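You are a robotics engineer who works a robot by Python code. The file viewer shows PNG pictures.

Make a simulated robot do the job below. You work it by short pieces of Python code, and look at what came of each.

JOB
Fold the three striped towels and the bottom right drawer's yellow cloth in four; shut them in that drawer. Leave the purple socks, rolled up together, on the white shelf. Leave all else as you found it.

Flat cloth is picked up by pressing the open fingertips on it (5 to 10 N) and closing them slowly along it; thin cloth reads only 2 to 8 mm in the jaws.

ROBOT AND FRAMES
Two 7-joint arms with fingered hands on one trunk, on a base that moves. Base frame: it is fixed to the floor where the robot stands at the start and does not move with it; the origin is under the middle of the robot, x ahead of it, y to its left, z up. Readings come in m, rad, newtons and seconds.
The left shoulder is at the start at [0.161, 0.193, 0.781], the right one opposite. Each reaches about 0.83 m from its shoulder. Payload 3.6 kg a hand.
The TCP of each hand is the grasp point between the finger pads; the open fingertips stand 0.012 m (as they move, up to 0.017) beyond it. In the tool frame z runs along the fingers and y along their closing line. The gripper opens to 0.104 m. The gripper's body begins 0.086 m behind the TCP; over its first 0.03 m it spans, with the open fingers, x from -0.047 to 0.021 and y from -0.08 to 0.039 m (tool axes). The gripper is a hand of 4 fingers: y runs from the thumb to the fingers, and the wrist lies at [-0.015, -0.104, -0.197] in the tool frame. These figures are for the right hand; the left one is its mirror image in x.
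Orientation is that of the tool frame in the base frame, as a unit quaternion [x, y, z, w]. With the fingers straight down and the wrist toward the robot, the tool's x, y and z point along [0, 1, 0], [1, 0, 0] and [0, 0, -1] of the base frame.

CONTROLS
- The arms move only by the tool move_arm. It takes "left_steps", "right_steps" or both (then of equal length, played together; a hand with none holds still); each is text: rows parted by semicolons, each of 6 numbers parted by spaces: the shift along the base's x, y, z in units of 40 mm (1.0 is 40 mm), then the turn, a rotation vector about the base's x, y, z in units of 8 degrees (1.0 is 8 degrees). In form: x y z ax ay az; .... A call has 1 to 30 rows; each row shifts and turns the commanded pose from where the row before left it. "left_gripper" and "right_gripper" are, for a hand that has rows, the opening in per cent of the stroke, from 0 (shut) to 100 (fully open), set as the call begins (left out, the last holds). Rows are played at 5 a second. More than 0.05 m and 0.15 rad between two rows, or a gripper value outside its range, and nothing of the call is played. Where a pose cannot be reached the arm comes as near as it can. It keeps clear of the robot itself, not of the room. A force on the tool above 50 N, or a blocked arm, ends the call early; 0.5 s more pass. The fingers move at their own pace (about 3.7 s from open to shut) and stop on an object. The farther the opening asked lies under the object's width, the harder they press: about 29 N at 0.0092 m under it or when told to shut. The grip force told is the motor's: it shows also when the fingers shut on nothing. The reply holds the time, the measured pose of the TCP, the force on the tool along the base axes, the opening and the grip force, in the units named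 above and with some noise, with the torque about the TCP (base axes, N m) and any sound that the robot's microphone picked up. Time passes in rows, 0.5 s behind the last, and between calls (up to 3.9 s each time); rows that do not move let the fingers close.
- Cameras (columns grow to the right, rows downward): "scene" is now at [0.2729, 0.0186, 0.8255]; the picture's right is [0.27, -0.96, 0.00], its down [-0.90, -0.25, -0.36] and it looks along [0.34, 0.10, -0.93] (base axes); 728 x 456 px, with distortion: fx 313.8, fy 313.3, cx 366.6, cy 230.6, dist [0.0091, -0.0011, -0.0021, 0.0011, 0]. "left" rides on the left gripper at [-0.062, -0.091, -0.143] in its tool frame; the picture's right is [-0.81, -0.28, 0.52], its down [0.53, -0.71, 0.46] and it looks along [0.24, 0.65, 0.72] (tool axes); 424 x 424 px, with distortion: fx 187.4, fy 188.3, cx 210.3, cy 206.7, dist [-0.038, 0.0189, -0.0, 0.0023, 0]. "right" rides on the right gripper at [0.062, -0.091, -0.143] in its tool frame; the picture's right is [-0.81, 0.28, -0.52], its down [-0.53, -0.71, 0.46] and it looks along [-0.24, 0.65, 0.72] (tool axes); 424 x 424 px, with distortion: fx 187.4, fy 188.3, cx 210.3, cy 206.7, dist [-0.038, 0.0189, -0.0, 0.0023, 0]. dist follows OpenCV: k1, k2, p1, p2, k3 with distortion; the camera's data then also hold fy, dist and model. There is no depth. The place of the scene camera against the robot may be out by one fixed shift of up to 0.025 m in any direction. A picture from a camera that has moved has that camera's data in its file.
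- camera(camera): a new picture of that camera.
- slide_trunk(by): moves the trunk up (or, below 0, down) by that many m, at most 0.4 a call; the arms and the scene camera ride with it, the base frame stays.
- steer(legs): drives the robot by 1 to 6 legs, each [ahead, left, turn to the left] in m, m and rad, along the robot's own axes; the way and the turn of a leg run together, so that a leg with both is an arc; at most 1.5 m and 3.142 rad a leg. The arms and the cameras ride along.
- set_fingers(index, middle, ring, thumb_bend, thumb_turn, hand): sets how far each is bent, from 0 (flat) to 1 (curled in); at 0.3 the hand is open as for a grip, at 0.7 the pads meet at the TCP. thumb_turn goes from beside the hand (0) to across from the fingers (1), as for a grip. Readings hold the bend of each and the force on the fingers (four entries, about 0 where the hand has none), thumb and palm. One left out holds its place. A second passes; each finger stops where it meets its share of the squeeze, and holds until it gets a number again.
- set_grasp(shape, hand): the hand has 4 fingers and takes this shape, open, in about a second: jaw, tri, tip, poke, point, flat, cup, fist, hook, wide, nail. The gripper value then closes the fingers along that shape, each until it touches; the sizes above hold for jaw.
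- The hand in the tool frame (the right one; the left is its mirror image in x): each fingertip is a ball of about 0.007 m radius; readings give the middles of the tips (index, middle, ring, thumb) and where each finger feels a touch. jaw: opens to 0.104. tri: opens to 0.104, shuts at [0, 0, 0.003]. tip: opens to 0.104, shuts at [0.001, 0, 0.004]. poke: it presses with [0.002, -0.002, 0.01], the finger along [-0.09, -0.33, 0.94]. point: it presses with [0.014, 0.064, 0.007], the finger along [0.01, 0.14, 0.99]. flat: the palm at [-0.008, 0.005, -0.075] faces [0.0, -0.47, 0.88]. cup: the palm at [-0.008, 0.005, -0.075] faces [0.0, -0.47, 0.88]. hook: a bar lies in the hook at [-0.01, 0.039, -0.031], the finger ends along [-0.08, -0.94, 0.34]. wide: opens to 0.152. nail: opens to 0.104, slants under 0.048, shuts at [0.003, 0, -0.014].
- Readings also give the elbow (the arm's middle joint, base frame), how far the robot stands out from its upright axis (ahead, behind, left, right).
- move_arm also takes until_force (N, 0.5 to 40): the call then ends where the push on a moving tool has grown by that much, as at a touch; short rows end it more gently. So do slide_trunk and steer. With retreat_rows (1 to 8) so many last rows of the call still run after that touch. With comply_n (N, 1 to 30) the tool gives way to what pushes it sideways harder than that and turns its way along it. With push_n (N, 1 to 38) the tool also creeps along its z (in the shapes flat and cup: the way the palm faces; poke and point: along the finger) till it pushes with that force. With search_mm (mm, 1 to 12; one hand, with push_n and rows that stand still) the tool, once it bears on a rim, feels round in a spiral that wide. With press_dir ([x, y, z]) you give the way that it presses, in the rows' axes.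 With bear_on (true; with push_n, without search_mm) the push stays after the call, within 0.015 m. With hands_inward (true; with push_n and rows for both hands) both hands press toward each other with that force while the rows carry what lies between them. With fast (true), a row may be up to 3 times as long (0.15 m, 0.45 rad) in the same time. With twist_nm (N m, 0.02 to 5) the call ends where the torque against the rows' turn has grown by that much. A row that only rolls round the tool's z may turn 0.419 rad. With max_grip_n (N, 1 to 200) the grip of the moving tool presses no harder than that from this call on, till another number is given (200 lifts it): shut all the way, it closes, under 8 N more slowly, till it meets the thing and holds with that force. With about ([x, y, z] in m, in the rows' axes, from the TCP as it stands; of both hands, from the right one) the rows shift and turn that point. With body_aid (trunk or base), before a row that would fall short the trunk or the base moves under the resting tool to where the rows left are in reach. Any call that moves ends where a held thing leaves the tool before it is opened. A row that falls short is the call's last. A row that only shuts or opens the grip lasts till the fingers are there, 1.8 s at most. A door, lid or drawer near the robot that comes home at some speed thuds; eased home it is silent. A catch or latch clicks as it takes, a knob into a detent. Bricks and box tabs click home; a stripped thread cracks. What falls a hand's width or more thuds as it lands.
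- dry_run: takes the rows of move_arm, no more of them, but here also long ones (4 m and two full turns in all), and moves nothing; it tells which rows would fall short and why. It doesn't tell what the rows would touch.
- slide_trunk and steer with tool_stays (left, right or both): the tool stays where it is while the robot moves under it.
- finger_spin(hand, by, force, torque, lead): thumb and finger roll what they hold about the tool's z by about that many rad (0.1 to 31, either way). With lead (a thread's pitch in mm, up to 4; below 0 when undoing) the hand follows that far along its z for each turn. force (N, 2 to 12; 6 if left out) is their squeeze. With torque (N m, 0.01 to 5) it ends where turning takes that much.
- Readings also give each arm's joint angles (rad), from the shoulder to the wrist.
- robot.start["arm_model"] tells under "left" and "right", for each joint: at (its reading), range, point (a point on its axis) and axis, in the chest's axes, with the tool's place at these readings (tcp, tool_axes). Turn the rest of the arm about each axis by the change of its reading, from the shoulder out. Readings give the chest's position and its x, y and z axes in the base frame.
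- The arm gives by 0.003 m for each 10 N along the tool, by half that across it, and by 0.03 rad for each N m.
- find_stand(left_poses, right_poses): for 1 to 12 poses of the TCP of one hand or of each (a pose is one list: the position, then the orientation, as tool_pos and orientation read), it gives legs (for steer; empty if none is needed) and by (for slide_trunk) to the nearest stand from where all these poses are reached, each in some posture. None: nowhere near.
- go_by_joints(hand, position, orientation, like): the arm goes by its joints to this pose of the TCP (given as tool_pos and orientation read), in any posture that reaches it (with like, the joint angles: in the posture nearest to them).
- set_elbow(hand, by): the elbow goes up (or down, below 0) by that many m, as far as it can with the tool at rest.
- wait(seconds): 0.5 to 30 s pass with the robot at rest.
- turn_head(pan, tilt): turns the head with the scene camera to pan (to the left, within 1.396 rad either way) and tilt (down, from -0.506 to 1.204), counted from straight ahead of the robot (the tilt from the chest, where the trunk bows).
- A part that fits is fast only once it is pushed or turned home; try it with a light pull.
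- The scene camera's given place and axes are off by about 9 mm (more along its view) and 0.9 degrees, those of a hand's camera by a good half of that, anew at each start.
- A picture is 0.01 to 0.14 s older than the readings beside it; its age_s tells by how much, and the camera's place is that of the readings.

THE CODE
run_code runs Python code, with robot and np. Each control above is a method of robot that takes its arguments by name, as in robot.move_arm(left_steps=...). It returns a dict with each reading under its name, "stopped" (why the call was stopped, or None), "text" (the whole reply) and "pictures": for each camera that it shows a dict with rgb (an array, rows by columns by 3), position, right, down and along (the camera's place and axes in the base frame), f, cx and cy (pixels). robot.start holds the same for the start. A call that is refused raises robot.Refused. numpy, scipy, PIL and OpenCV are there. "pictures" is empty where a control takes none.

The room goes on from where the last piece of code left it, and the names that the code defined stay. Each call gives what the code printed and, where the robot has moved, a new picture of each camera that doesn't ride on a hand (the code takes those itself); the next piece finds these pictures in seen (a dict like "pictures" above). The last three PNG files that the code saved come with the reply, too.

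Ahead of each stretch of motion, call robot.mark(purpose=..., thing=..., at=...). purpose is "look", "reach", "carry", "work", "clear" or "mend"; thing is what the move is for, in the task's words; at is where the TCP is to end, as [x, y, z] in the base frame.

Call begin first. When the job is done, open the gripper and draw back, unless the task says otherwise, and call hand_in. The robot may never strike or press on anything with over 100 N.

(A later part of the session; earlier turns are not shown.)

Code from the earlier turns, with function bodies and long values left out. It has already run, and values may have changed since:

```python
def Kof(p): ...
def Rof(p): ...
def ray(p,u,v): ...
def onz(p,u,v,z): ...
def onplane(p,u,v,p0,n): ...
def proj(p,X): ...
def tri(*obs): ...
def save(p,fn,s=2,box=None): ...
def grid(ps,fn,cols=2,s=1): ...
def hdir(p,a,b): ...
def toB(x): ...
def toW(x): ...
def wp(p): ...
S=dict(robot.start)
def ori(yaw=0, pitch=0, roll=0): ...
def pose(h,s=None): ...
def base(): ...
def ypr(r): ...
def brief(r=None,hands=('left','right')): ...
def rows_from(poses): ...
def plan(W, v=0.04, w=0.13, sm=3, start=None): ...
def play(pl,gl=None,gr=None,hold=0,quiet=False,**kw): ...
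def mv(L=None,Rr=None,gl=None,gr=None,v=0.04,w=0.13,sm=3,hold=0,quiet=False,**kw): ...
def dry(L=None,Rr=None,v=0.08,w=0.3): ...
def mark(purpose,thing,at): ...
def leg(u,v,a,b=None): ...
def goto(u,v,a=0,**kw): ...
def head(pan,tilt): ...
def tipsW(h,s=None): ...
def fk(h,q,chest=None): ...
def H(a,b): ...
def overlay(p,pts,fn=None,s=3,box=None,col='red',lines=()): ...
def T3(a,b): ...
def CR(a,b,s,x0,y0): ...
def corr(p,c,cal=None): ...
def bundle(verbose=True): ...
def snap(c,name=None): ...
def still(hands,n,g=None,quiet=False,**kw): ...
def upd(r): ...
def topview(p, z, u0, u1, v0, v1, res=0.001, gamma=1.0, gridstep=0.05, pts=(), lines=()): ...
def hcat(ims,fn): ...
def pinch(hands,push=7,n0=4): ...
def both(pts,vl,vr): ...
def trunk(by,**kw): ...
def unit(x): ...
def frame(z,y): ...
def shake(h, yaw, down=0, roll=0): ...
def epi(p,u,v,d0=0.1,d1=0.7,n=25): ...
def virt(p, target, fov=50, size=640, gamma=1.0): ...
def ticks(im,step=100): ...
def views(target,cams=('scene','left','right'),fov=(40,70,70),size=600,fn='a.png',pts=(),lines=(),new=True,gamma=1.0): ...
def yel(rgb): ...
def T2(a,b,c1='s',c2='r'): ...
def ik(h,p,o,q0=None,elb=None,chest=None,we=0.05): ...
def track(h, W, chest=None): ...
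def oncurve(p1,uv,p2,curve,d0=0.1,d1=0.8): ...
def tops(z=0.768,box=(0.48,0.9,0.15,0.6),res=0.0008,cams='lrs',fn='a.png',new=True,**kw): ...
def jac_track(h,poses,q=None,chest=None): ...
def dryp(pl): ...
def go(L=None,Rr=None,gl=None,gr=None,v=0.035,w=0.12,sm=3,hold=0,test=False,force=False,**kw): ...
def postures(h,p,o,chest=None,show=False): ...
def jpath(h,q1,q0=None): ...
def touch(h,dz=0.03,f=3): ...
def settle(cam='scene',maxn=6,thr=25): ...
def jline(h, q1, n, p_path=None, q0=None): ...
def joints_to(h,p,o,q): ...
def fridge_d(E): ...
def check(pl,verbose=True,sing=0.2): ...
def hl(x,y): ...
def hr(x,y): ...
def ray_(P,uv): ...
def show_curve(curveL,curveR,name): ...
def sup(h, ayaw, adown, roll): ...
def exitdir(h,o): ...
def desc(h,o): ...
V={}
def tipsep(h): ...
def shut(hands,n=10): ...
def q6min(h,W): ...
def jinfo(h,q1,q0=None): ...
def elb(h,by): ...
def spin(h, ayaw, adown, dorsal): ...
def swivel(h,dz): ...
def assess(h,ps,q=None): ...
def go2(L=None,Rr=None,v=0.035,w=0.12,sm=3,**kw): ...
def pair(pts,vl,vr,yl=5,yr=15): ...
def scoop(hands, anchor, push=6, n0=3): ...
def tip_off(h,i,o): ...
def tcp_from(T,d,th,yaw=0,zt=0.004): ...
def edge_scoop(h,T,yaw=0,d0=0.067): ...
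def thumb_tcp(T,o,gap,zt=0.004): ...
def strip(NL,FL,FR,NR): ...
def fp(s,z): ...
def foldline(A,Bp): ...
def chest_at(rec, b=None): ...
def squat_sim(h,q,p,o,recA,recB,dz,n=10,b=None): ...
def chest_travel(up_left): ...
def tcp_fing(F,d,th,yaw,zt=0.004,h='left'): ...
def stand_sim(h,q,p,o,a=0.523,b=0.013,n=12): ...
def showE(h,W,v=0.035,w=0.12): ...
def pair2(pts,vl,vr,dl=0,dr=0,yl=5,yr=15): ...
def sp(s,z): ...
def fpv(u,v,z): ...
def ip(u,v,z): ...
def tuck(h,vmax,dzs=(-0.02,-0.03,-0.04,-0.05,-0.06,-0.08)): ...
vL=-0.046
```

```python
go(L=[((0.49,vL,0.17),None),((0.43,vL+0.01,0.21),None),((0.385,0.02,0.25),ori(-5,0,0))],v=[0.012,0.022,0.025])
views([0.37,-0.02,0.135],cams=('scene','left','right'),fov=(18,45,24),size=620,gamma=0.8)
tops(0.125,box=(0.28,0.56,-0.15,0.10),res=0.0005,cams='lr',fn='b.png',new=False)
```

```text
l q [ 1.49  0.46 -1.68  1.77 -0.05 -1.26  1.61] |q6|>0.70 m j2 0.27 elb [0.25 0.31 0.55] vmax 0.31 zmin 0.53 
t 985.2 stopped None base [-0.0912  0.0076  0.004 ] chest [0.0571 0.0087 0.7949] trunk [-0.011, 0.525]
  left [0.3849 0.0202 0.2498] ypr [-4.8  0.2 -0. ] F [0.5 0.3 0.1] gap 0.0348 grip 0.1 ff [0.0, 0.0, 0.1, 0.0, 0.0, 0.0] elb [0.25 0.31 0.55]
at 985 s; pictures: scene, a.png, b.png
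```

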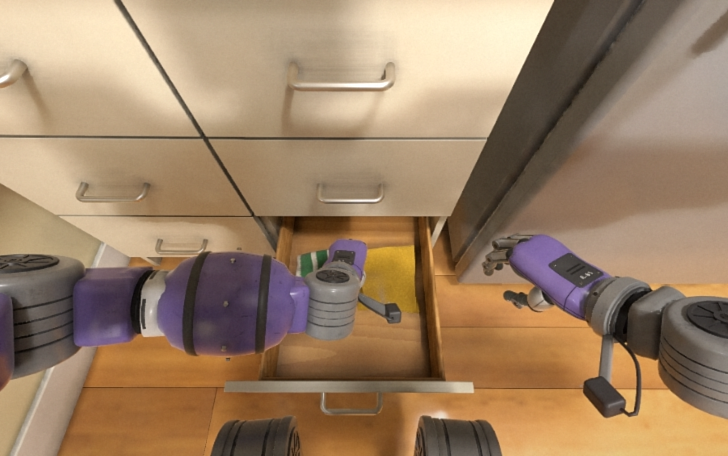

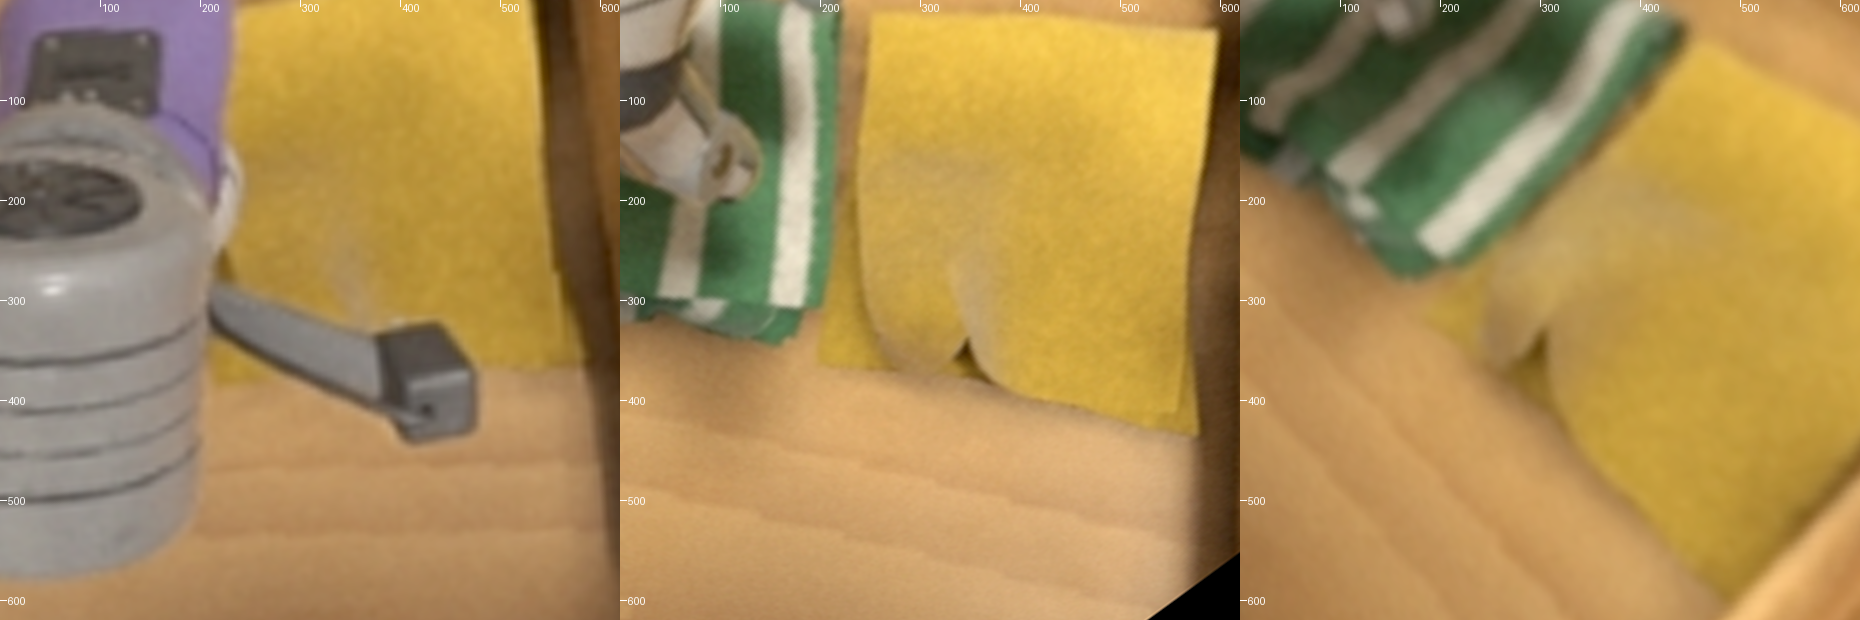

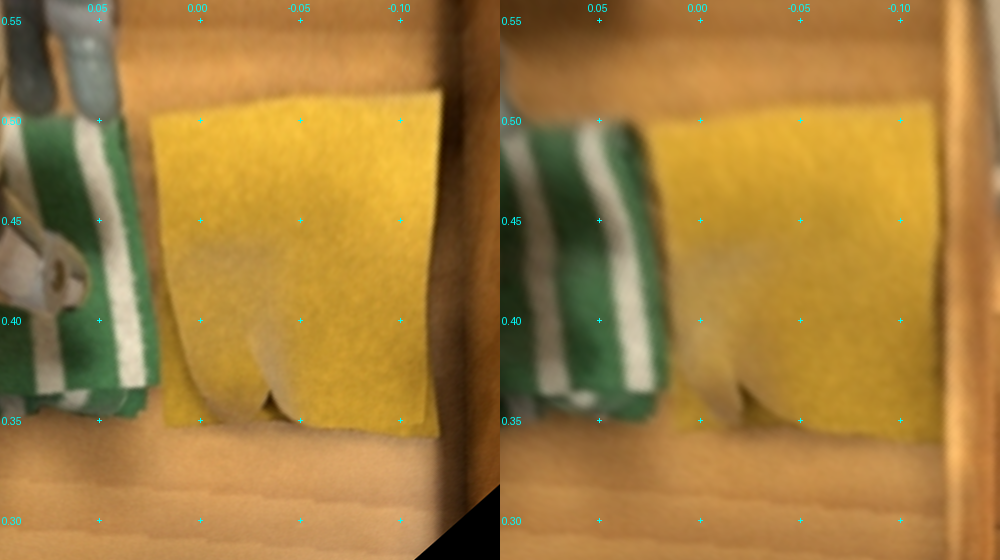

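```python
for vv,pp in [(0.02,-10),(0.02,0),(0.04,-5),(0.0,-10)]:
    W=[((0.30,vv,0.36),ori(-5,0,0)),((0.15,vv,0.355),ori(-5,pp,0)),((0.145,vv,0.287),ori(-5,pp,0)),((0.30,vv+0.02,0.278),ori(-3,12,0)),((0.455,0.07,0.27),ori(0,30,0))]
    print(vv,pp); go(L=W,test=True)
for vv,pp in [(0.0,-10),(0.0,0)]:
    W=[((0.20,-0.1,0.40),ori(15,0,0)),((0.15,vv,0.355),ori(8,pp,0)),((0.145,vv,0.287),ori(8,pp,0)),((0.30,vv,0.278),ori(5,12,0)),((0.455,-0.02,0.27),ori(0,30,0))]
    print('R',vv,pp); go(Rr=W,test=True)
```

```text
0.02 -10
  l q [ 1.51  0.49 -1.87  1.64 -0.63 -1.36  2.04] |q6|>1.30 m j6 0.07 elb [0.24 0.32 0.55] vmax 0.34 zmin 0.51 
DRY: left hand would fall short: row 11, 12, 13 (row 11: the arm would meet the robot's body; short by 0.022 m and 0.0 rad; another posture of the arm reaches the last pose; with body_aid the robot looks for a place from which the rows are in reach)
test True False
0.02 0
  l q [ 1.53  0.49 -1.9   1.64 -0.61 -1.37  2.06] |q6|>1.30 m j6 0.04 elb [0.25 0.32 0.55] vmax 0.33 zmin 0.50 
DRY: left hand would fall short: row 10, 11, 12, 13 (row 10: the arm would meet the robot's body; short by 0.017 m and 0.0 rad; another posture of the arm reaches the last pose; with body_aid the robot looks for a place from which the rows are in reach)
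test True False
0.04 -5
  l q [ 1.51  0.49 -1.87  1.64 -0.63 -1.36  2.04] |q6|>1.30 m j4 0.08 elb [0.24 0.32 0.55] vmax 0.35 zmin 0.51 
DRY: left hand would fall short: row 9, 10, 11 (row 9: the arm would meet the robot's body; short by 0.009 m and 0.0 rad; another posture of the arm reaches the last pose; with body_aid the robot looks for a place from which the rows are in reach)
test True False
0.0 -10
  l q [ 1.52  0.49 -1.89  1.64 -0.62 -1.37  2.05] |q6|>1.30 m j6 0.05 elb [0.25 0.32 0.55] vmax 0.33 zmin 0.50 
DRY: left hand would fall short: row 11, 13, 14, 15, 16, 17 (row 11: the arm would meet the robot's body; short by 0.022 m and 0.0 rad; another posture of the arm reaches the last pose; with body_aid the robot looks for a place from which the rows are in reach)
test True False
R 0.0 -10
  r q [ 0.83  0.28 -0.9   1.59 -1.04 -0.87  1.49] |q6|>0.70 m j4 0.06 elb [ 0.09 -0.25  0.47] fr 0.19 ['REACH']
DRY: right hand would fall short: row 3, 4, 5, 6, 7 (row 3: joint 4 at its end (1 is at the shoulder); short by 0.035 m and 0.07 rad; the last pose is in reach with the trunk moved by 0.05 m; with body_aid the robot looks for a place from which the rows are in reach)
test True False
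R 0.0 0
  r q [ 0.82  0.27 -0.9   1.59 -1.04 -0.87  1.49] |q6|>0.70 m j4 0.01 elb [ 0.09 -0.25  0.47] fr 0.19 ['REACH']
DRY: right hand would fall short: row 3, 4, 5, 6, 7, 11, 12 (row 3: joint 4 at its end (1 is at the shoulder); short by 0.035 m and 0.07 rad; the last pose is in reach with the trunk moved by 0.05 m; with body_aid the robot looks for a place from which the rows are in reach)
test True False
at 985 s; pictures: scene
```

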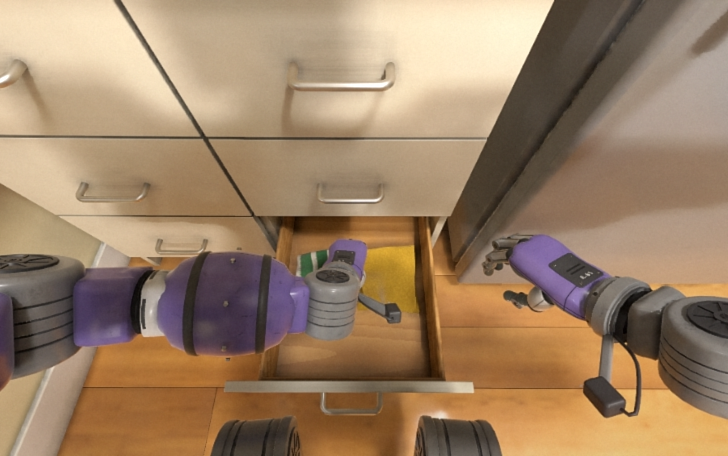

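```python
mark('reach','bottom right drawer',(0.145,0.05,0.287))
go(L=[((0.33,0.04,0.345),ori(-5,0,0)),((0.208,0.05,0.355),ori(-5,-3,0))],gl=8,v=0.03)
r=upd(robot.steer(legs=[[-0.06,0,0]])); brief()
W=[((0.145,0.05,0.287),ori(-5,0,0)),((0.30,0.06,0.278),ori(-3,14,0)),((0.44,0.08,0.27),ori(0,30,0)),((0.465,0.08,0.27),ori(0,32,0))]
print(go(L=W,test=True))
views([0.18,0.05,0.3],cams=('scene','left'),fov=(40,80),size=560)
```

```text
l q [ 1.36  0.58 -1.88  2.44 -0.26 -1.85  1.68] |q6|>1.29 m j4 0.07 elb [0.2  0.35 0.54] vmax 0.35 zmin 0.54 
t 987.7 stopped None base [-0.0912  0.0076  0.004 ] chest [0.057  0.0087 0.7954] trunk [-0.011, 0.525]
  left [0.2084 0.05   0.3553] ypr [-5.2 -2.7 -0. ] F [ 0.3  0.1 -0.3] gap 0.0075 grip 0.0 ff [0.0, 0.1, 0.1, 0.0, 0.0, 0.0] elb [0.2  0.35 0.54]
t 988.8 stopped None base [-0.1523  0.0078  0.001 ] chest [-0.0039  0.0085  0.7954] trunk [-0.012, 0.524]
  left [0.1473 0.0499 0.3557] ypr [-5.  -2.8 -0. ] F [ 0.2  0.4 -0.3] gap 0.0075 grip 0.0 ff [0.0, 0.2, 0.0, 0.0, 0.0, 0.0] elb [0.14 0.35 0.54]
  right [ 0.2654 -0.1963  0.3957] ypr [27.9 10.5 -0.2] F [-0.8 -1.3  0.6] gap 0.0291 grip 0.2 ff [0.1, 0.0, 0.0, 0.0, 0.0, 0.0] elb [ 0.06 -0.49  0.74]
  l q [ 1.55  0.46 -1.79  1.44 -0.62 -1.18  2.06] |q6|>1.18 m j4 0.10 elb [0.2  0.31 0.56] vmax 0.35 zmin 0.53 
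DRY: left hand would fall short: row 2, 3 (row 2: the arm would meet the robot's body; short by 0.008 m and 0.0 rad; another posture of the arm reaches the last pose; with body_aid the robot looks for a place from which the rows are in reach)
test True False
False
at 989 s; pictures: scene, a.png
```

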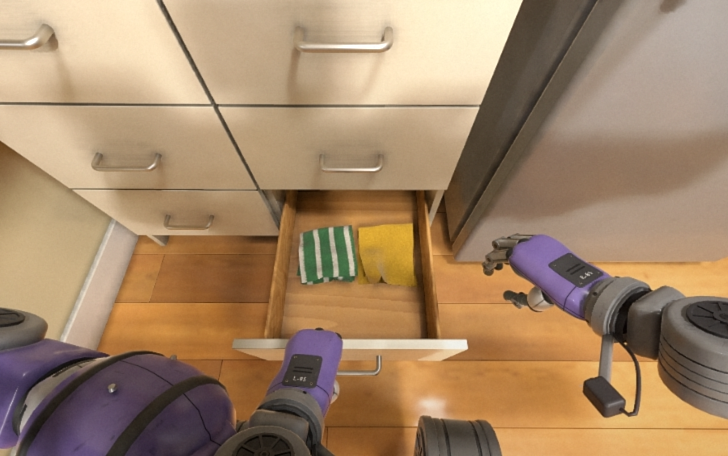

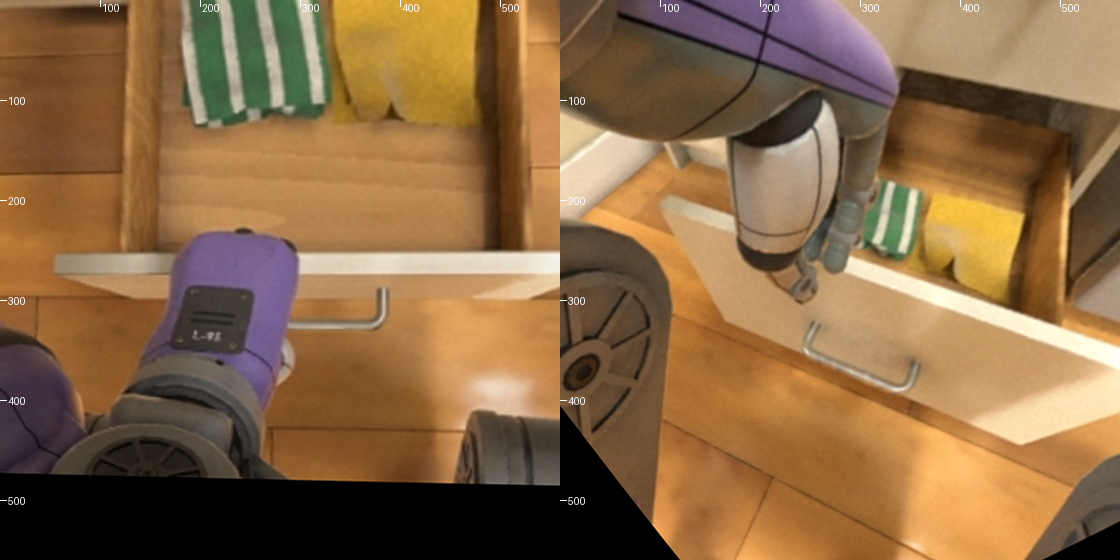

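```python
for vv,yy,pp in [(0.03,0,-8),(0.02,0,-5),(0.02,5,-10),(0.04,5,-12)]:
    W=[((0.15,vv,0.288),ori(yy,pp,0)),((0.23,vv,0.283),ori(yy,pp+5,0)),((0.32,vv+0.02,0.278),ori(0,14,0)),((0.44,0.06,0.27),ori(0,30,0)),((0.465,0.06,0.27),ori(0,32,0))]
    print(vv,yy,pp,go(L=W,test=True))
```

```text
l q [ 1.53  0.41 -1.75  1.42 -0.62 -1.18  2.03] |q6|>1.18 m j4 0.11 elb [0.2  0.3  0.55] vmax 0.35 zmin 0.53 
test True True
0.03 0 -8 True
  l q [ 1.54  0.41 -1.76  1.42 -0.62 -1.19  2.03] |q6|>1.19 m j4 0.11 elb [0.2  0.3  0.55] vmax 0.34 zmin 0.52 
test True True
0.02 0 -5 True
  l q [ 1.53  0.41 -1.75  1.42 -0.62 -1.18  2.02] |q6|>1.18 m j4 0.11 elb [0.2  0.3  0.55] vmax 0.34 zmin 0.52 
test True True
0.02 5 -10 True
  l q [ 1.52  0.41 -1.74  1.42 -0.63 -1.18  2.02] |q6|>1.18 m j4 0.11 elb [0.19 0.3  0.55] vmax 0.35 zmin 0.53 
test True True
0.04 5 -12 True
at 989 s; pictures: scene
```

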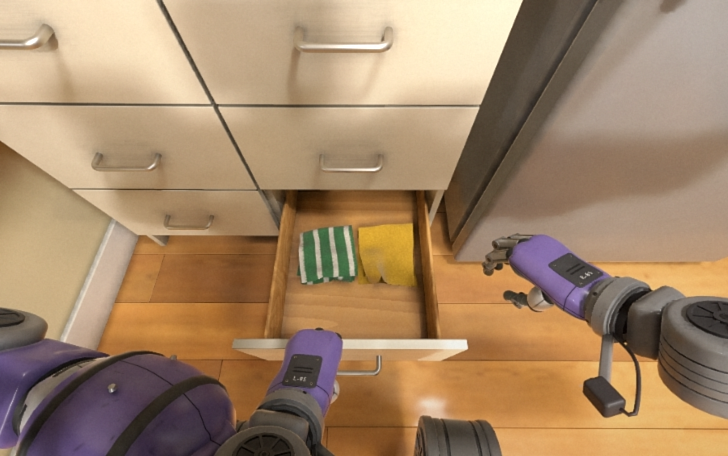

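```python
mark('work','shut the bottom right drawer',(0.456,0.05,0.27))
vv=0.035
go(L=[((0.148,vv,0.285),ori(0,-6,0))],v=0.022)
r=go(L=[((0.23,vv,0.280),ori(0,0,0)),((0.33,vv+0.005,0.275),ori(0,18,0)),((0.436,0.045,0.27),ori(0,32,0))],v=0.02,until_force=28)
if not r['stopped']:
    r=go(L=[((0.472,0.045,0.27),None)],v=0.002,sm=1,until_force=10)
views([0.48,0.03,0.3],cams=('scene','left'),fov=(40,80),size=560)
```

```text
l q [ 1.29  0.52 -1.85  2.18 -0.22 -1.69  1.79] |q6|>1.69 m j4 0.09 elb [0.13 0.33 0.52] vmax 0.35 zmin 0.52 
DRY: left hand would fall short: row 4, 5, 6 (row 4: the arm would meet the robot's body; short by 0.007 m and 0.017 rad; the last pose is in reach with the trunk moved by 0.15 m; with body_aid the robot looks for a place from which the rows are in reach)
Traceback (most recent call last):
  File "code321", line 4, in <module>
    go(L=[((0.148,vv,0.285),ori(0,-6,0))],v=0.022)
    ~~^^^^^^^^^^^^^^^^^^^^^^^^^^^^^^^^^^^^^^^^^^^^
  File "code64", line 44, in go
    if not (a and b) and not force: raise RuntimeError('not played')
                                    ^^^^^^^^^^^^^^^^^^^^^^^^^^^^^^^^
RuntimeError: not played
at 989 s; pictures: scene
```

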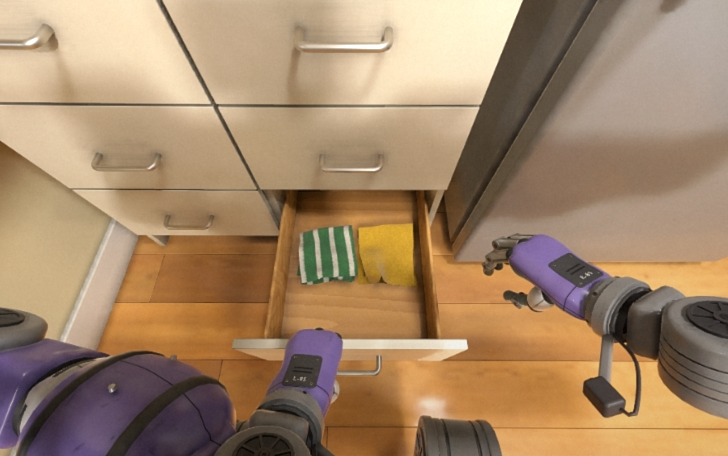

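```python
vv=0.025
go(L=[((0.15,vv,0.285),ori(5,-12,0))],v=0.022)
r=go(L=[((0.23,vv,0.280),ori(2,-4,0)),((0.33,vv+0.005,0.275),ori(0,18,0)),((0.436,0.04,0.27),ori(0,32,0))],v=0.02,until_force=28)
if not r['stopped']:
    r=go(L=[((0.472,0.04,0.27),None)],v=0.002,sm=1,until_force=10)
views([0.48,0.03,0.3],cams=('scene','left'),fov=(40,80),size=560)
```

```text
l q [ 1.28  0.48 -1.75  2.16 -0.07 -1.71  1.8 ] |q6|>1.71 m j4 0.09 elb [0.13 0.32 0.52] vmax 0.35 zmin 0.52 
t 990.5 stopped None base [-0.1527  0.0078  0.001 ] chest [-0.0055  0.0086  0.7959] trunk [-0.012, 0.524]
  left [0.148  0.0241 0.2953] ypr [  5.4 -10.2   0.1] F [-14.4   4.8  32.1] gap 0.0057 grip 0.1 ff [0.0, 31.6, 2.6, 0.1, 0.0, 0.1] elb [0.13 0.32 0.52]
  l q [ 1.5   0.38 -1.77  1.46 -0.63 -1.27  2.01] |q6|>1.27 m j6 0.26 elb [0.19 0.29 0.54] vmax 0.32 zmin 0.52 
t 1002.5 stopped None base [-0.1526  0.0078  0.001 ] chest [-0.0044  0.0084  0.7953] trunk [-0.012, 0.524]
  left [0.4321 0.0368 0.2592] ypr [-0.6 30.5  0.5] F [-11.8  -4.6   1.3] gap 0.0083 grip 0.0 ff [0.0, 12.9, 0.1, 0.0, 0.0, 0.0] elb [0.18 0.29 0.54]
  l q [ 1.53  0.36 -1.72  1.38 -0.58 -1.16  1.97] |q6|>1.16 m j2 0.76 elb [0.2  0.28 0.55] vmax 0.29 zmin 0.54 
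t 1006.3 stopped stopped in row 16 (left hand): the force on the tool changed by as much as was asked; the commanded pose now lies on the row's line, as far along as the tool got base [-0.1524  0.0078  0.001 ] chest [-0.0041  0.0085  0.7958] trunk [-0.013, 0.523]
  left [0.4534 0.0398 0.2618] ypr [-0.6 30.2  0.2] F [-6.4 -1.3 -0.2] gap 0.0088 grip 0.0 ff [0.0, 7.5, 0.0, 0.0, 0.1, 0.1] elb [0.19 0.29 0.54]
at 1006 s; pictures: scene, a.png
```

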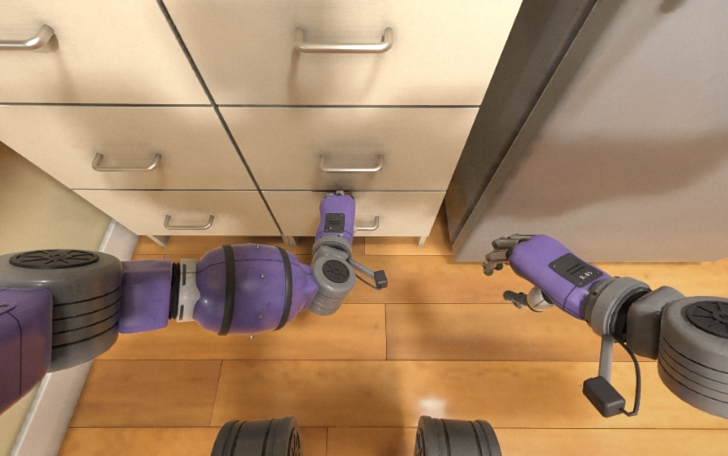

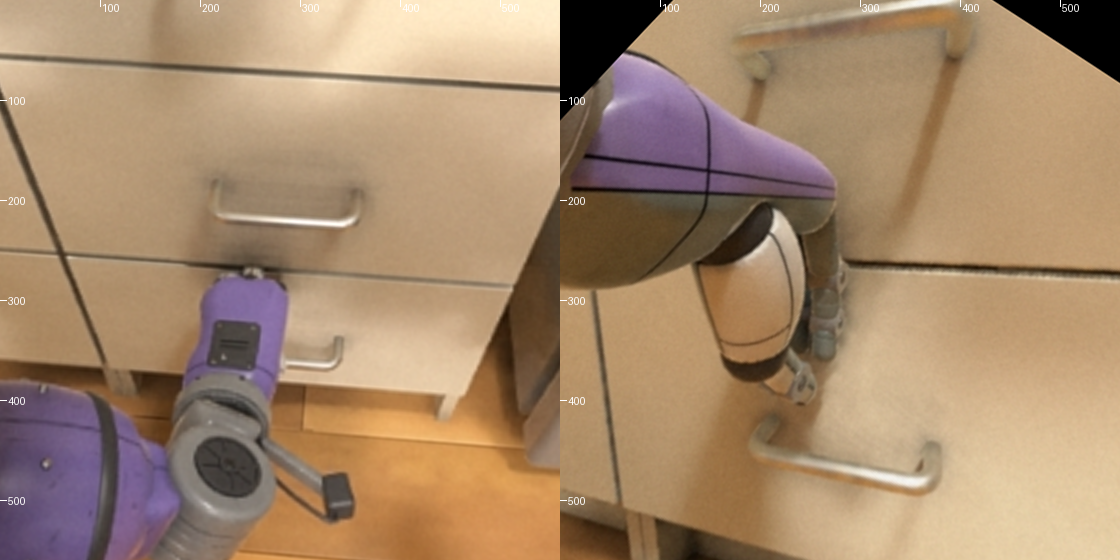

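```python
mark('clear','bottom right drawer',(0.35,0.13,0.42))
elb('right',-0.25)
go(L=[((0.41,0.05,0.275),None),((0.35,0.13,0.42),ori(22,42))],Rr=[((0.265,-0.18,0.40),None),((0.28,-0.12,0.42),ori(15,30))],gl=50)
q=stand_sim('left',np.array(S['left_joint angles']),*pose('left'),a=0.523,b=0.02)
q=stand_sim('right',np.array(S['right_joint angles']),*pose('right'),a=0.523,b=0.02)
```

```text
>> right hand out of reach, approached as far as the arm can: row 1
right elbow [-0.046 -0.468  0.66 ] [0.175, 1.155, -0.159, 2.417, 0.201, -0.593, 0.667] None
  l q [ 1.41  0.59 -1.7   2.12 -0.81 -2.    1.76] |q6|>1.21 m j6 0.01 elb [0.16 0.35 0.55] vmax 0.35 zmin 0.54 
  r q [ 0.13  0.53 -0.27  2.45 -0.38 -0.54  0.63] |q6|>0.54 m j4 0.04 elb [-0.15 -0.33  0.55] fr 0.24 
t 1012.4 stopped None base [-0.1526  0.0078  0.001 ] chest [-0.0042  0.0085  0.7959] trunk [-0.013, 0.523]
  left [0.3527 0.1319 0.4212] ypr [22.2 41.6  0.1] F [ 2.  -0.4  1. ] gap 0.0525 grip 0.0 ff [0.0, 0.0, 0.0, 0.2, 0.0, 0.0] elb [0.12 0.35 0.53]
  right [ 0.2802 -0.1194  0.4198] ypr [15. 30.  0.] F [-0.9 -1.4  1. ] gap 0.0291 grip 0.1 ff [0.1, 0.0, 0.0, 0.1, 0.0, 0.0] elb [-0.15 -0.33  0.55]
left end q [ 0.97  0.51 -1.56  1.73 -0.53 -1.65  1.83] err 0.000 min|q6| 1.65 elbows [[0.11, 0.35, 0.62], [0.11, 0.35, 0.71], [0.1, 0.35, 0.8], [0.09, 0.34, 0.89], [0.09, 0.34, 0.98], [0.06, 0.33, 1.09]]
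right end q [ 0.1   0.59 -0.46  2.11 -0.12 -0.67  0.65] err 0.000 min|q6| 0.57 elbows [[-0.14, -0.34, 0.62], [-0.14, -0.34, 0.7], [-0.14, -0.35, 0.78], [-0.14, -0.35, 0.86], [-0.13, -0.35, 0.94], [-0.14, -0.35, 1.03]]
at 1012 s; pictures: scene
```

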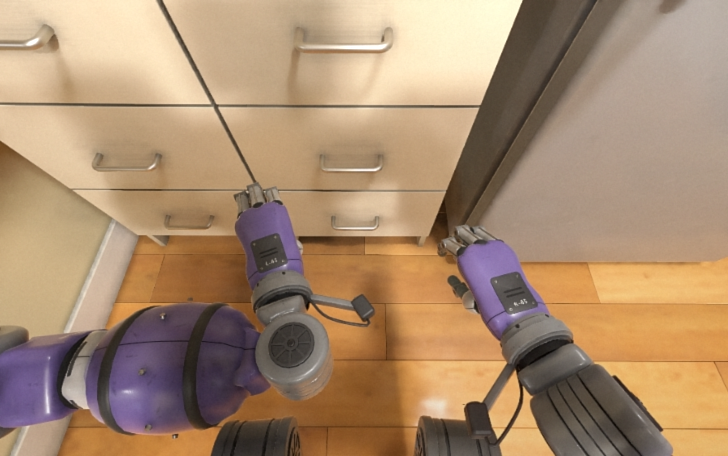

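```python
for dz in (-0.03,-0.05,-0.08):
    q,d=swivel('left',dz); print(round(d,3),fk('left',q)[2][3].round(3),q.round(2))
for tgt,o in [((0.36,0.08,0.38),ori(18,45)),((0.37,0.09,0.36),ori(10,50)),((0.37,0.07,0.34),ori(20,42))]:
    pl=plan({'left':[(tgt,o)]},0.035,0.12,3); a=assess('left',pl['left']); print(tgt,a['e'].round(3),a['q'].round(2))
```

```text
-0.03 [0.05  0.337 0.502] [ 0.94  0.53 -1.17  2.12 -1.08 -1.64  1.5 ]
-0.048 [-0.029  0.291  0.483] [ 0.64  0.36 -0.83  2.12 -1.23 -1.33  1.36]
-0.05 [-0.058  0.264  0.481] [ 0.54  0.26 -0.71  2.12 -1.28 -1.19  1.31]
(0.36, 0.08, 0.38) [0.126 0.309 0.511] [ 1.25  0.44 -1.58  1.87 -0.98 -1.81  1.75]
(0.37, 0.09, 0.36) [0.125 0.332 0.521] [ 1.26  0.52 -1.65  1.78 -1.08 -1.66  1.89]
(0.37, 0.07, 0.34) [0.126 0.286 0.503] [ 1.23  0.37 -1.55  1.7  -0.92 -1.76  1.83]
at 1012 s; pictures: none, as the robot has not moved
```

```python
elb('left',-0.06)
if toW(np.array(S['left_elbow']))[1]<0.295:
    mark('reach','blue striped towel',(0.16,0.52,0.90))
    r=trunk(0.4)
    if not r['stopped']:
        trunk(0.11); head(0.9,0.85)
else: print('elbow still out')
```

```text
>> left hand out of reach, approached as far as the arm can: row 1
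left elbow [0.034 0.329 0.496] [0.874, 0.504, -1.098, 2.122, -1.112, -1.581, 1.463] None
elbow still out
at 1014 s; pictures: scene
```

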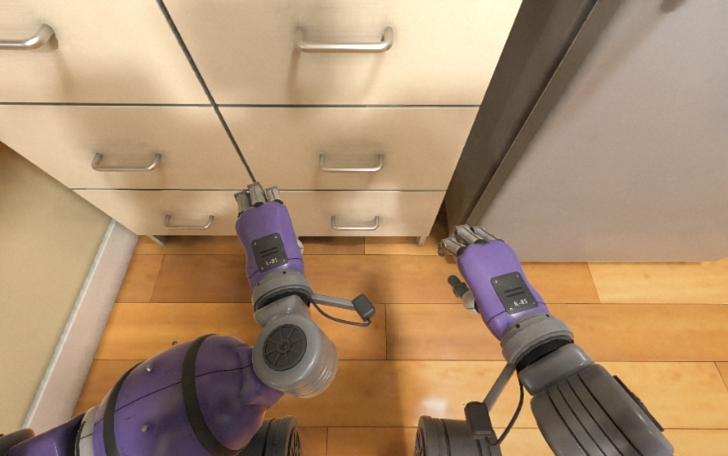

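```python
mark('reach','blue striped towel',(0.16,0.52,0.90))
r=trunk(0.15)
if toW(np.array(S['left_elbow']))[1]>0.295: tuck('left',0.27)
if toW(np.array(S['left_elbow']))[1]<0.30:
    r=trunk(0.36)
    if not r['stopped']: head(0.9,0.85)
```

```text
t 1015.9 stopped None base [-0.1525  0.0078  0.001 ] chest [-0.0472  0.0084  0.9441] trunk [-0.163, 0.373]
  left [0.3529 0.1311 0.5706] ypr [22.2 41.7 -0. ] F [2.1 0.1 1.1] gap 0.0525 grip 0.1 ff [0.0, 0.0, 0.0, 0.0, 0.0, 0.0] elb [-0.1   0.21  0.62]
  right [ 0.2804 -0.1199  0.5691] ypr [14.9 30.   0.2] F [-0.9 -0.9  1.3] gap 0.0291 grip 0.0 ff [0.1, 0.0, 0.0, 0.0, 0.0, 0.0] elb [-0.16 -0.3   0.67]
[0.54, 0.3, 0.27, 0.37] [0.7407, 0.1042, -0.6637]
t 1020.9 stopped None base [-0.1526  0.0078  0.001 ] chest [-0.1564  0.0081  1.3048] trunk [-0.523, 0.013]
  left [0.3519 0.1315 0.9287] ypr [22.2 41.6  0.1] F [ 2.4 -0.2  1.1] gap 0.0525 grip 0.2 ff [0.0, 0.0, 0.1, 0.0, 0.1, 0.0] elb [-0.07  0.25  1.  ]
  right [ 0.2794 -0.1195  0.9279] ypr [14.9 29.7  0.4] F [-0.7 -1.1  1.1] gap 0.0291 grip 0.0 ff [0.1, 0.1, 0.0, 0.0, 0.1, 0.0] elb [-0.17 -0.29  1.01]
[0.54, 0.26, 0.31, 0.36] [0.9746, 0.1371, -0.1772]
at 1023 s; pictures: scene
```

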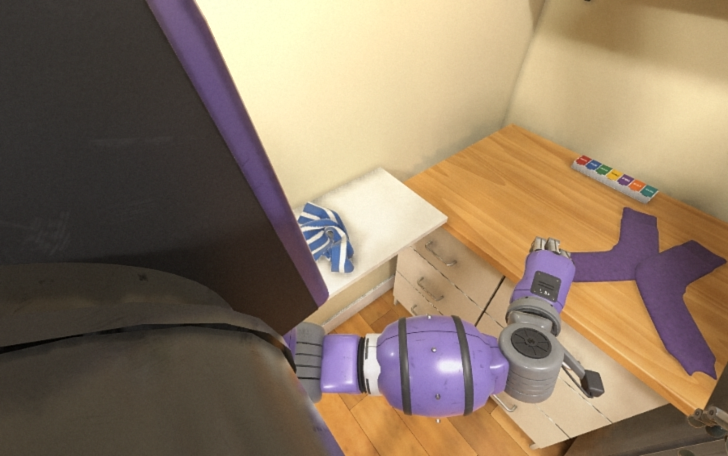

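```python
head(0.5,0.85)
views([0.15,0.54,0.82],cams=('scene',),fov=(26,),size=800)
tops(0.81,box=(-0.02,0.32,0.36,0.70),res=0.0005,cams='s',fn='b.png',new=False)
```

```text
at 1024 s; pictures: scene, a.png, b.png
```

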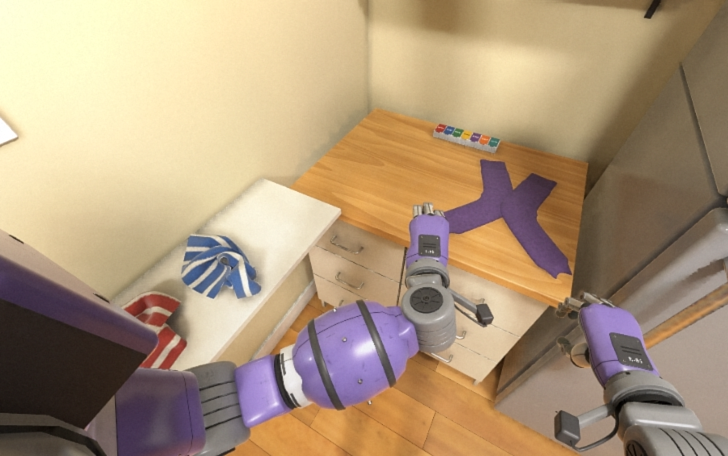

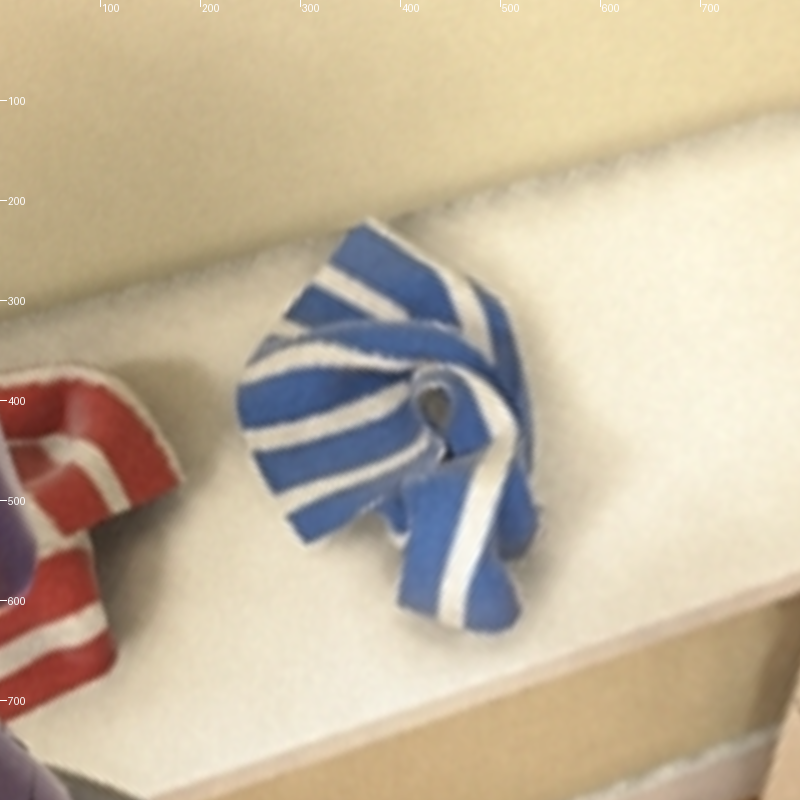

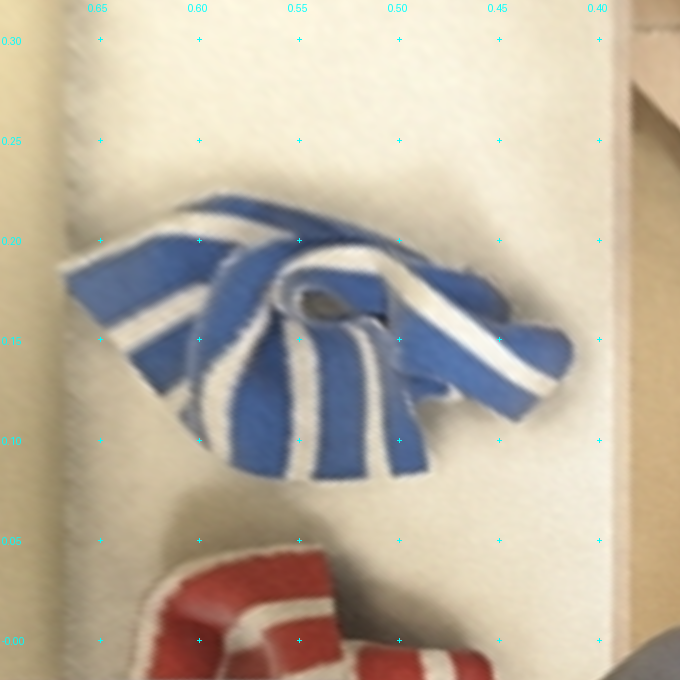

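```python
W=[((0.27,0.33,0.96),ori(42,25,0)),((0.115,0.455,0.915),ori(60,12,0))]
if go2(L=W,test=True):
    go2(L=W,gl=32)
    views([0.11,0.47,0.815],cams=('scene','left'),fov=(18,50),size=760)
```

```text
l q [-0.4   0.55  0.27  2.28 -0.19 -1.41  1.22] |q6|>1.14 m j4 0.23 elb [-0.26  0.37  1.07] vmax 0.37 zmin 1.00 
test True True
  l q [-0.4   0.55  0.27  2.28 -0.19 -1.41  1.22] |q6|>1.14 m j4 0.23 elb [-0.26  0.37  1.07] vmax 0.37 zmin 1.00 
t 1027.3 stopped None base [-0.1526  0.0078  0.001 ] chest [-0.1562  0.008   1.3047] trunk [-0.523, 0.013]
  left [0.1151 0.4553 0.9159] ypr [60.1 12.3 -0.1] F [0.9 0.5 0.7] gap 0.033 grip 0.1 ff [0.0, 0.0, 0.0, 0.0, 0.1, 0.0] elb [-0.26  0.37  1.06]
at 1027 s; pictures: scene, a.png
```

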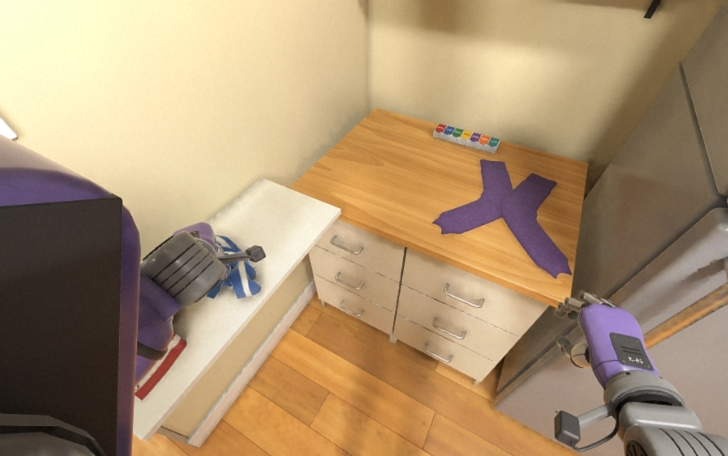

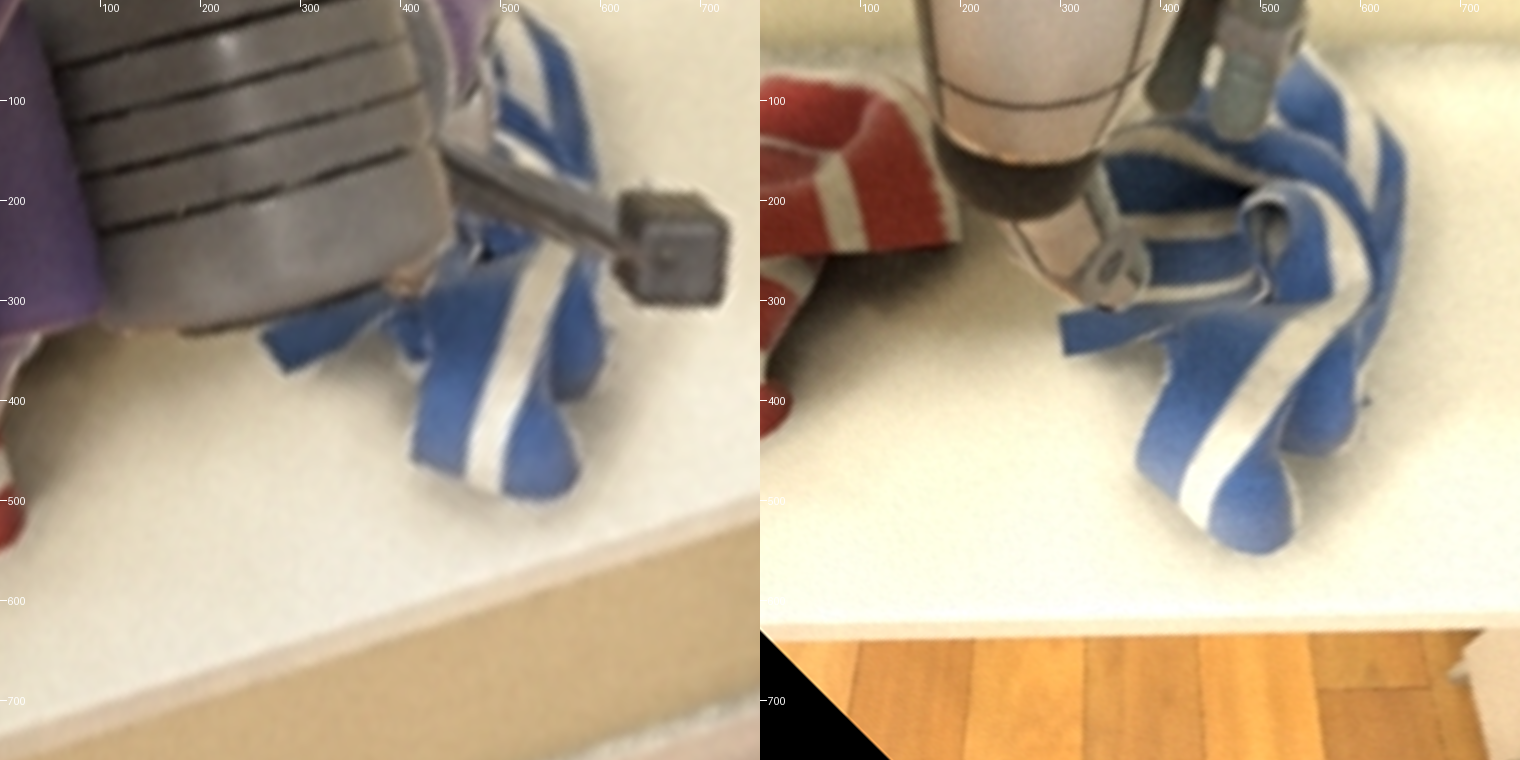

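```python
A_,e=tri((V['s'],287,376),(V['l'],305,356)); print(A_,e)
print('hem',tri((V['s'],260,334),(V['l'],300,313)))
print('side',[np.round(x[0],3) for x in oncurve(V['l'],(370,340),V['s'],[(287,376),(345,345),(385,315)])],[np.round(x[0],3) for x in oncurve(V['l'],(408,328),V['s'],[(287,376),(345,345),(385,315),(400,305)])])
print('B',tri((V['s'],412,460),(V['l'],377,465)), 'Bside',tri((V['s'],437,275),(V['l'],420,322)))
tops(0.806,box=(0.02,0.22,0.40,0.60),res=0.0004,cams='sl',fn='b.png',new=False)
```

```text
[0.085  0.484  0.8103] [0.0007, 0.0007]
hem (array([0.0825, 0.5026, 0.8105]), [0.0007, 0.0007])
side [array([0.107, 0.494, 0.805])] [array([0.121, 0.502, 0.802])]
B (array([0.109 , 0.4401, 0.8122]), [0.0001, 0.0001]) Bside (array([0.12  , 0.4484, 0.8778]), [0.0041, 0.0041])
at 1027 s; pictures: b.png
```

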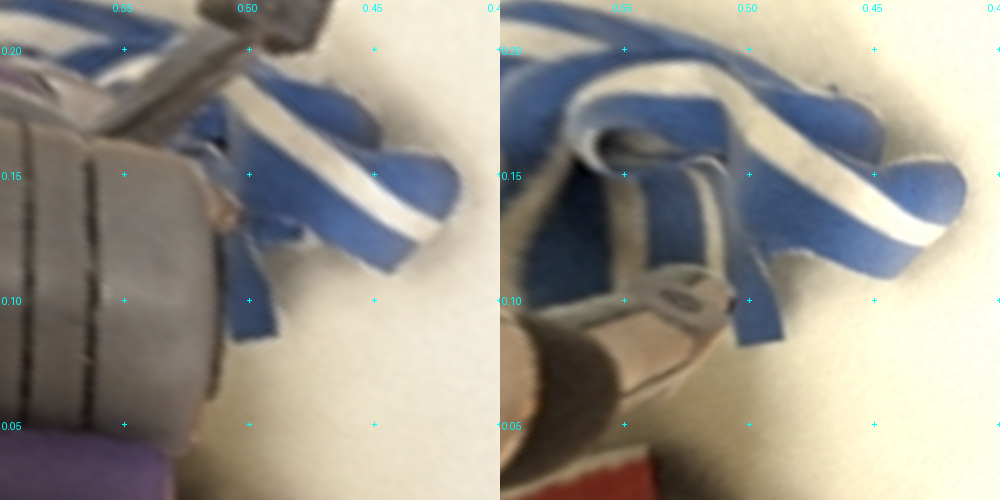

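```python
oB=ori(92,3,0); G=np.array([0.099,0.499,0.84])
mark('reach','blue striped towel corner',(0.099,0.499,0.815))
W=[(G+[0,-0.01,0.035],ori(85,5,0)),(G,oB)]
go2(L=W,gl=30,v=0.02)
print(np.round(tipsW('left'),3).tolist())
views([0.1,0.5,0.81],cams=('scene','left'),fov=(14,40),size=640,pts=[np.r_[x[:2],0.805] for x in tipsW('left')])
```

```text
l q [-0.13  0.4   0.31  1.9  -0.23 -1.6   1.41] |q6|>1.43 m j4 0.25 elb [-0.2   0.33  1.02] vmax 0.36 zmin 1.02 
t 1029.3 stopped None base [-0.1526  0.0078  0.001 ] chest [-0.1568  0.0081  1.3052] trunk [-0.523, 0.013]
  left [0.0986 0.4985 0.839 ] ypr [91.7  2.8  0.1] F [0.5 0.4 0. ] gap 0.0317 grip 0.1 ff [0.2, 0.0, 0.0, 0.0, 0.0, 0.0] elb [-0.2   0.33  1.02]
[[0.104, 0.522, 0.837], [0.087, 0.521, 0.836], [0.071, 0.52, 0.84], [0.099, 0.474, 0.836]]
at 1029 s; pictures: scene, a.png
```

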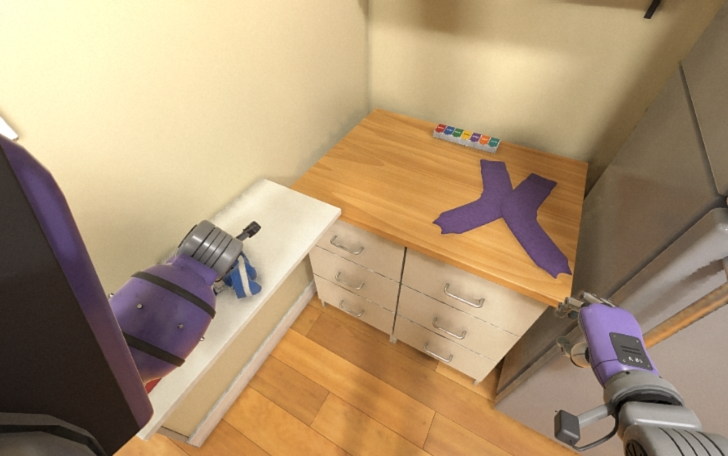

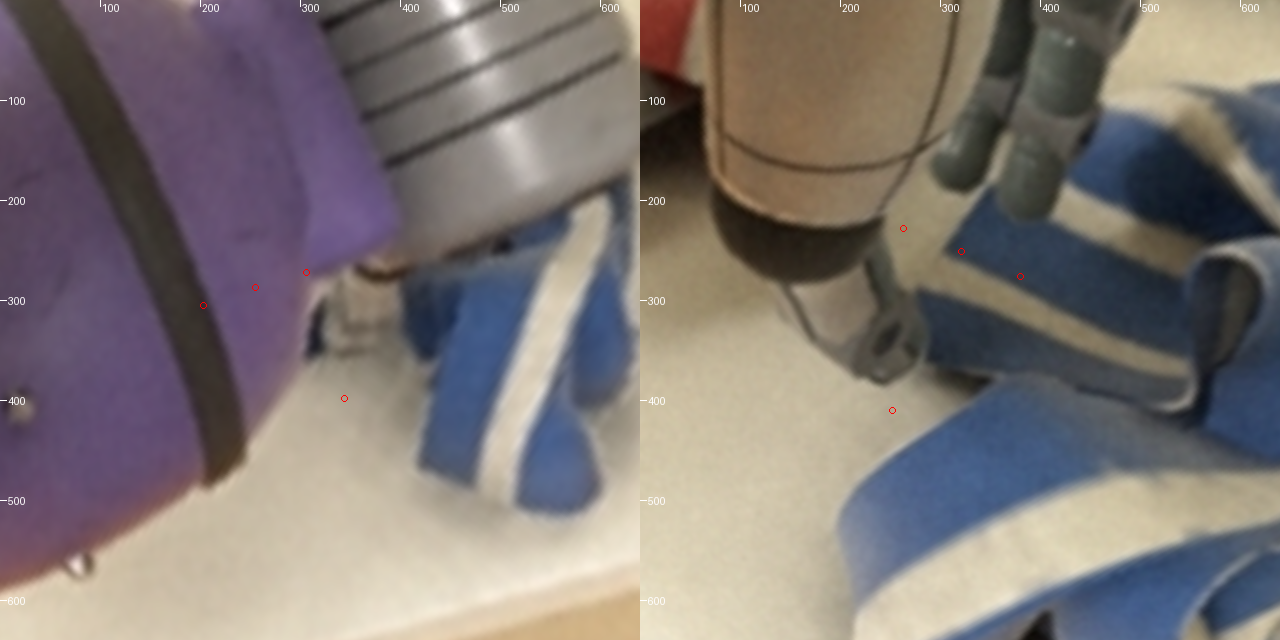

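```python
play(plan({'left':[(np.array([0.101,0.499,0.825]),oB),(np.array([0.101,0.499,0.808]),oB)]},0.004,0.1,1),until_force=2,quiet=True)
scoop(['left'],{'left':'fingers'},push=4,n0=2)
views([0.1,0.51,0.815],cams=('left',),fov=(40,),size=700)
```

```text
t 1032.1 stopped None base [-0.1526  0.0078  0.001 ] chest [-0.1571  0.0076  1.3053] trunk [-0.523, 0.013]
  left [0.1012 0.499  0.8133] ypr [92.1  2.8 -0. ] F [ 0.2 -0.3  4.5] gap 0.0317 grip 0.0 ff [0.0, 0.0, 0.0, 0.0, 4.6, 0.0] elb [-0.19  0.32  1.02]
t 1034.3 stopped None base [-0.1526  0.0078  0.001 ] chest [-0.1569  0.008   1.3052] trunk [-0.523, 0.013]
  left [0.1001 0.5154 0.8127] ypr [92.1  2.8  0.1] F [0.  0.1 2. ] gap 0.0 grip 29.1 ff [0.1, 0.0, 0.1, 0.0, 0.1, 0.0] elb [-0.19  0.33  1.02]
  tipsep left [0.0071 0.0023 0.0038]
[[0.106, 0.519, 0.808], [0.089, 0.514, 0.81], [0.074, 0.515, 0.813], [0.1, 0.512, 0.81]]
at 1035 s; pictures: scene, a.png
```

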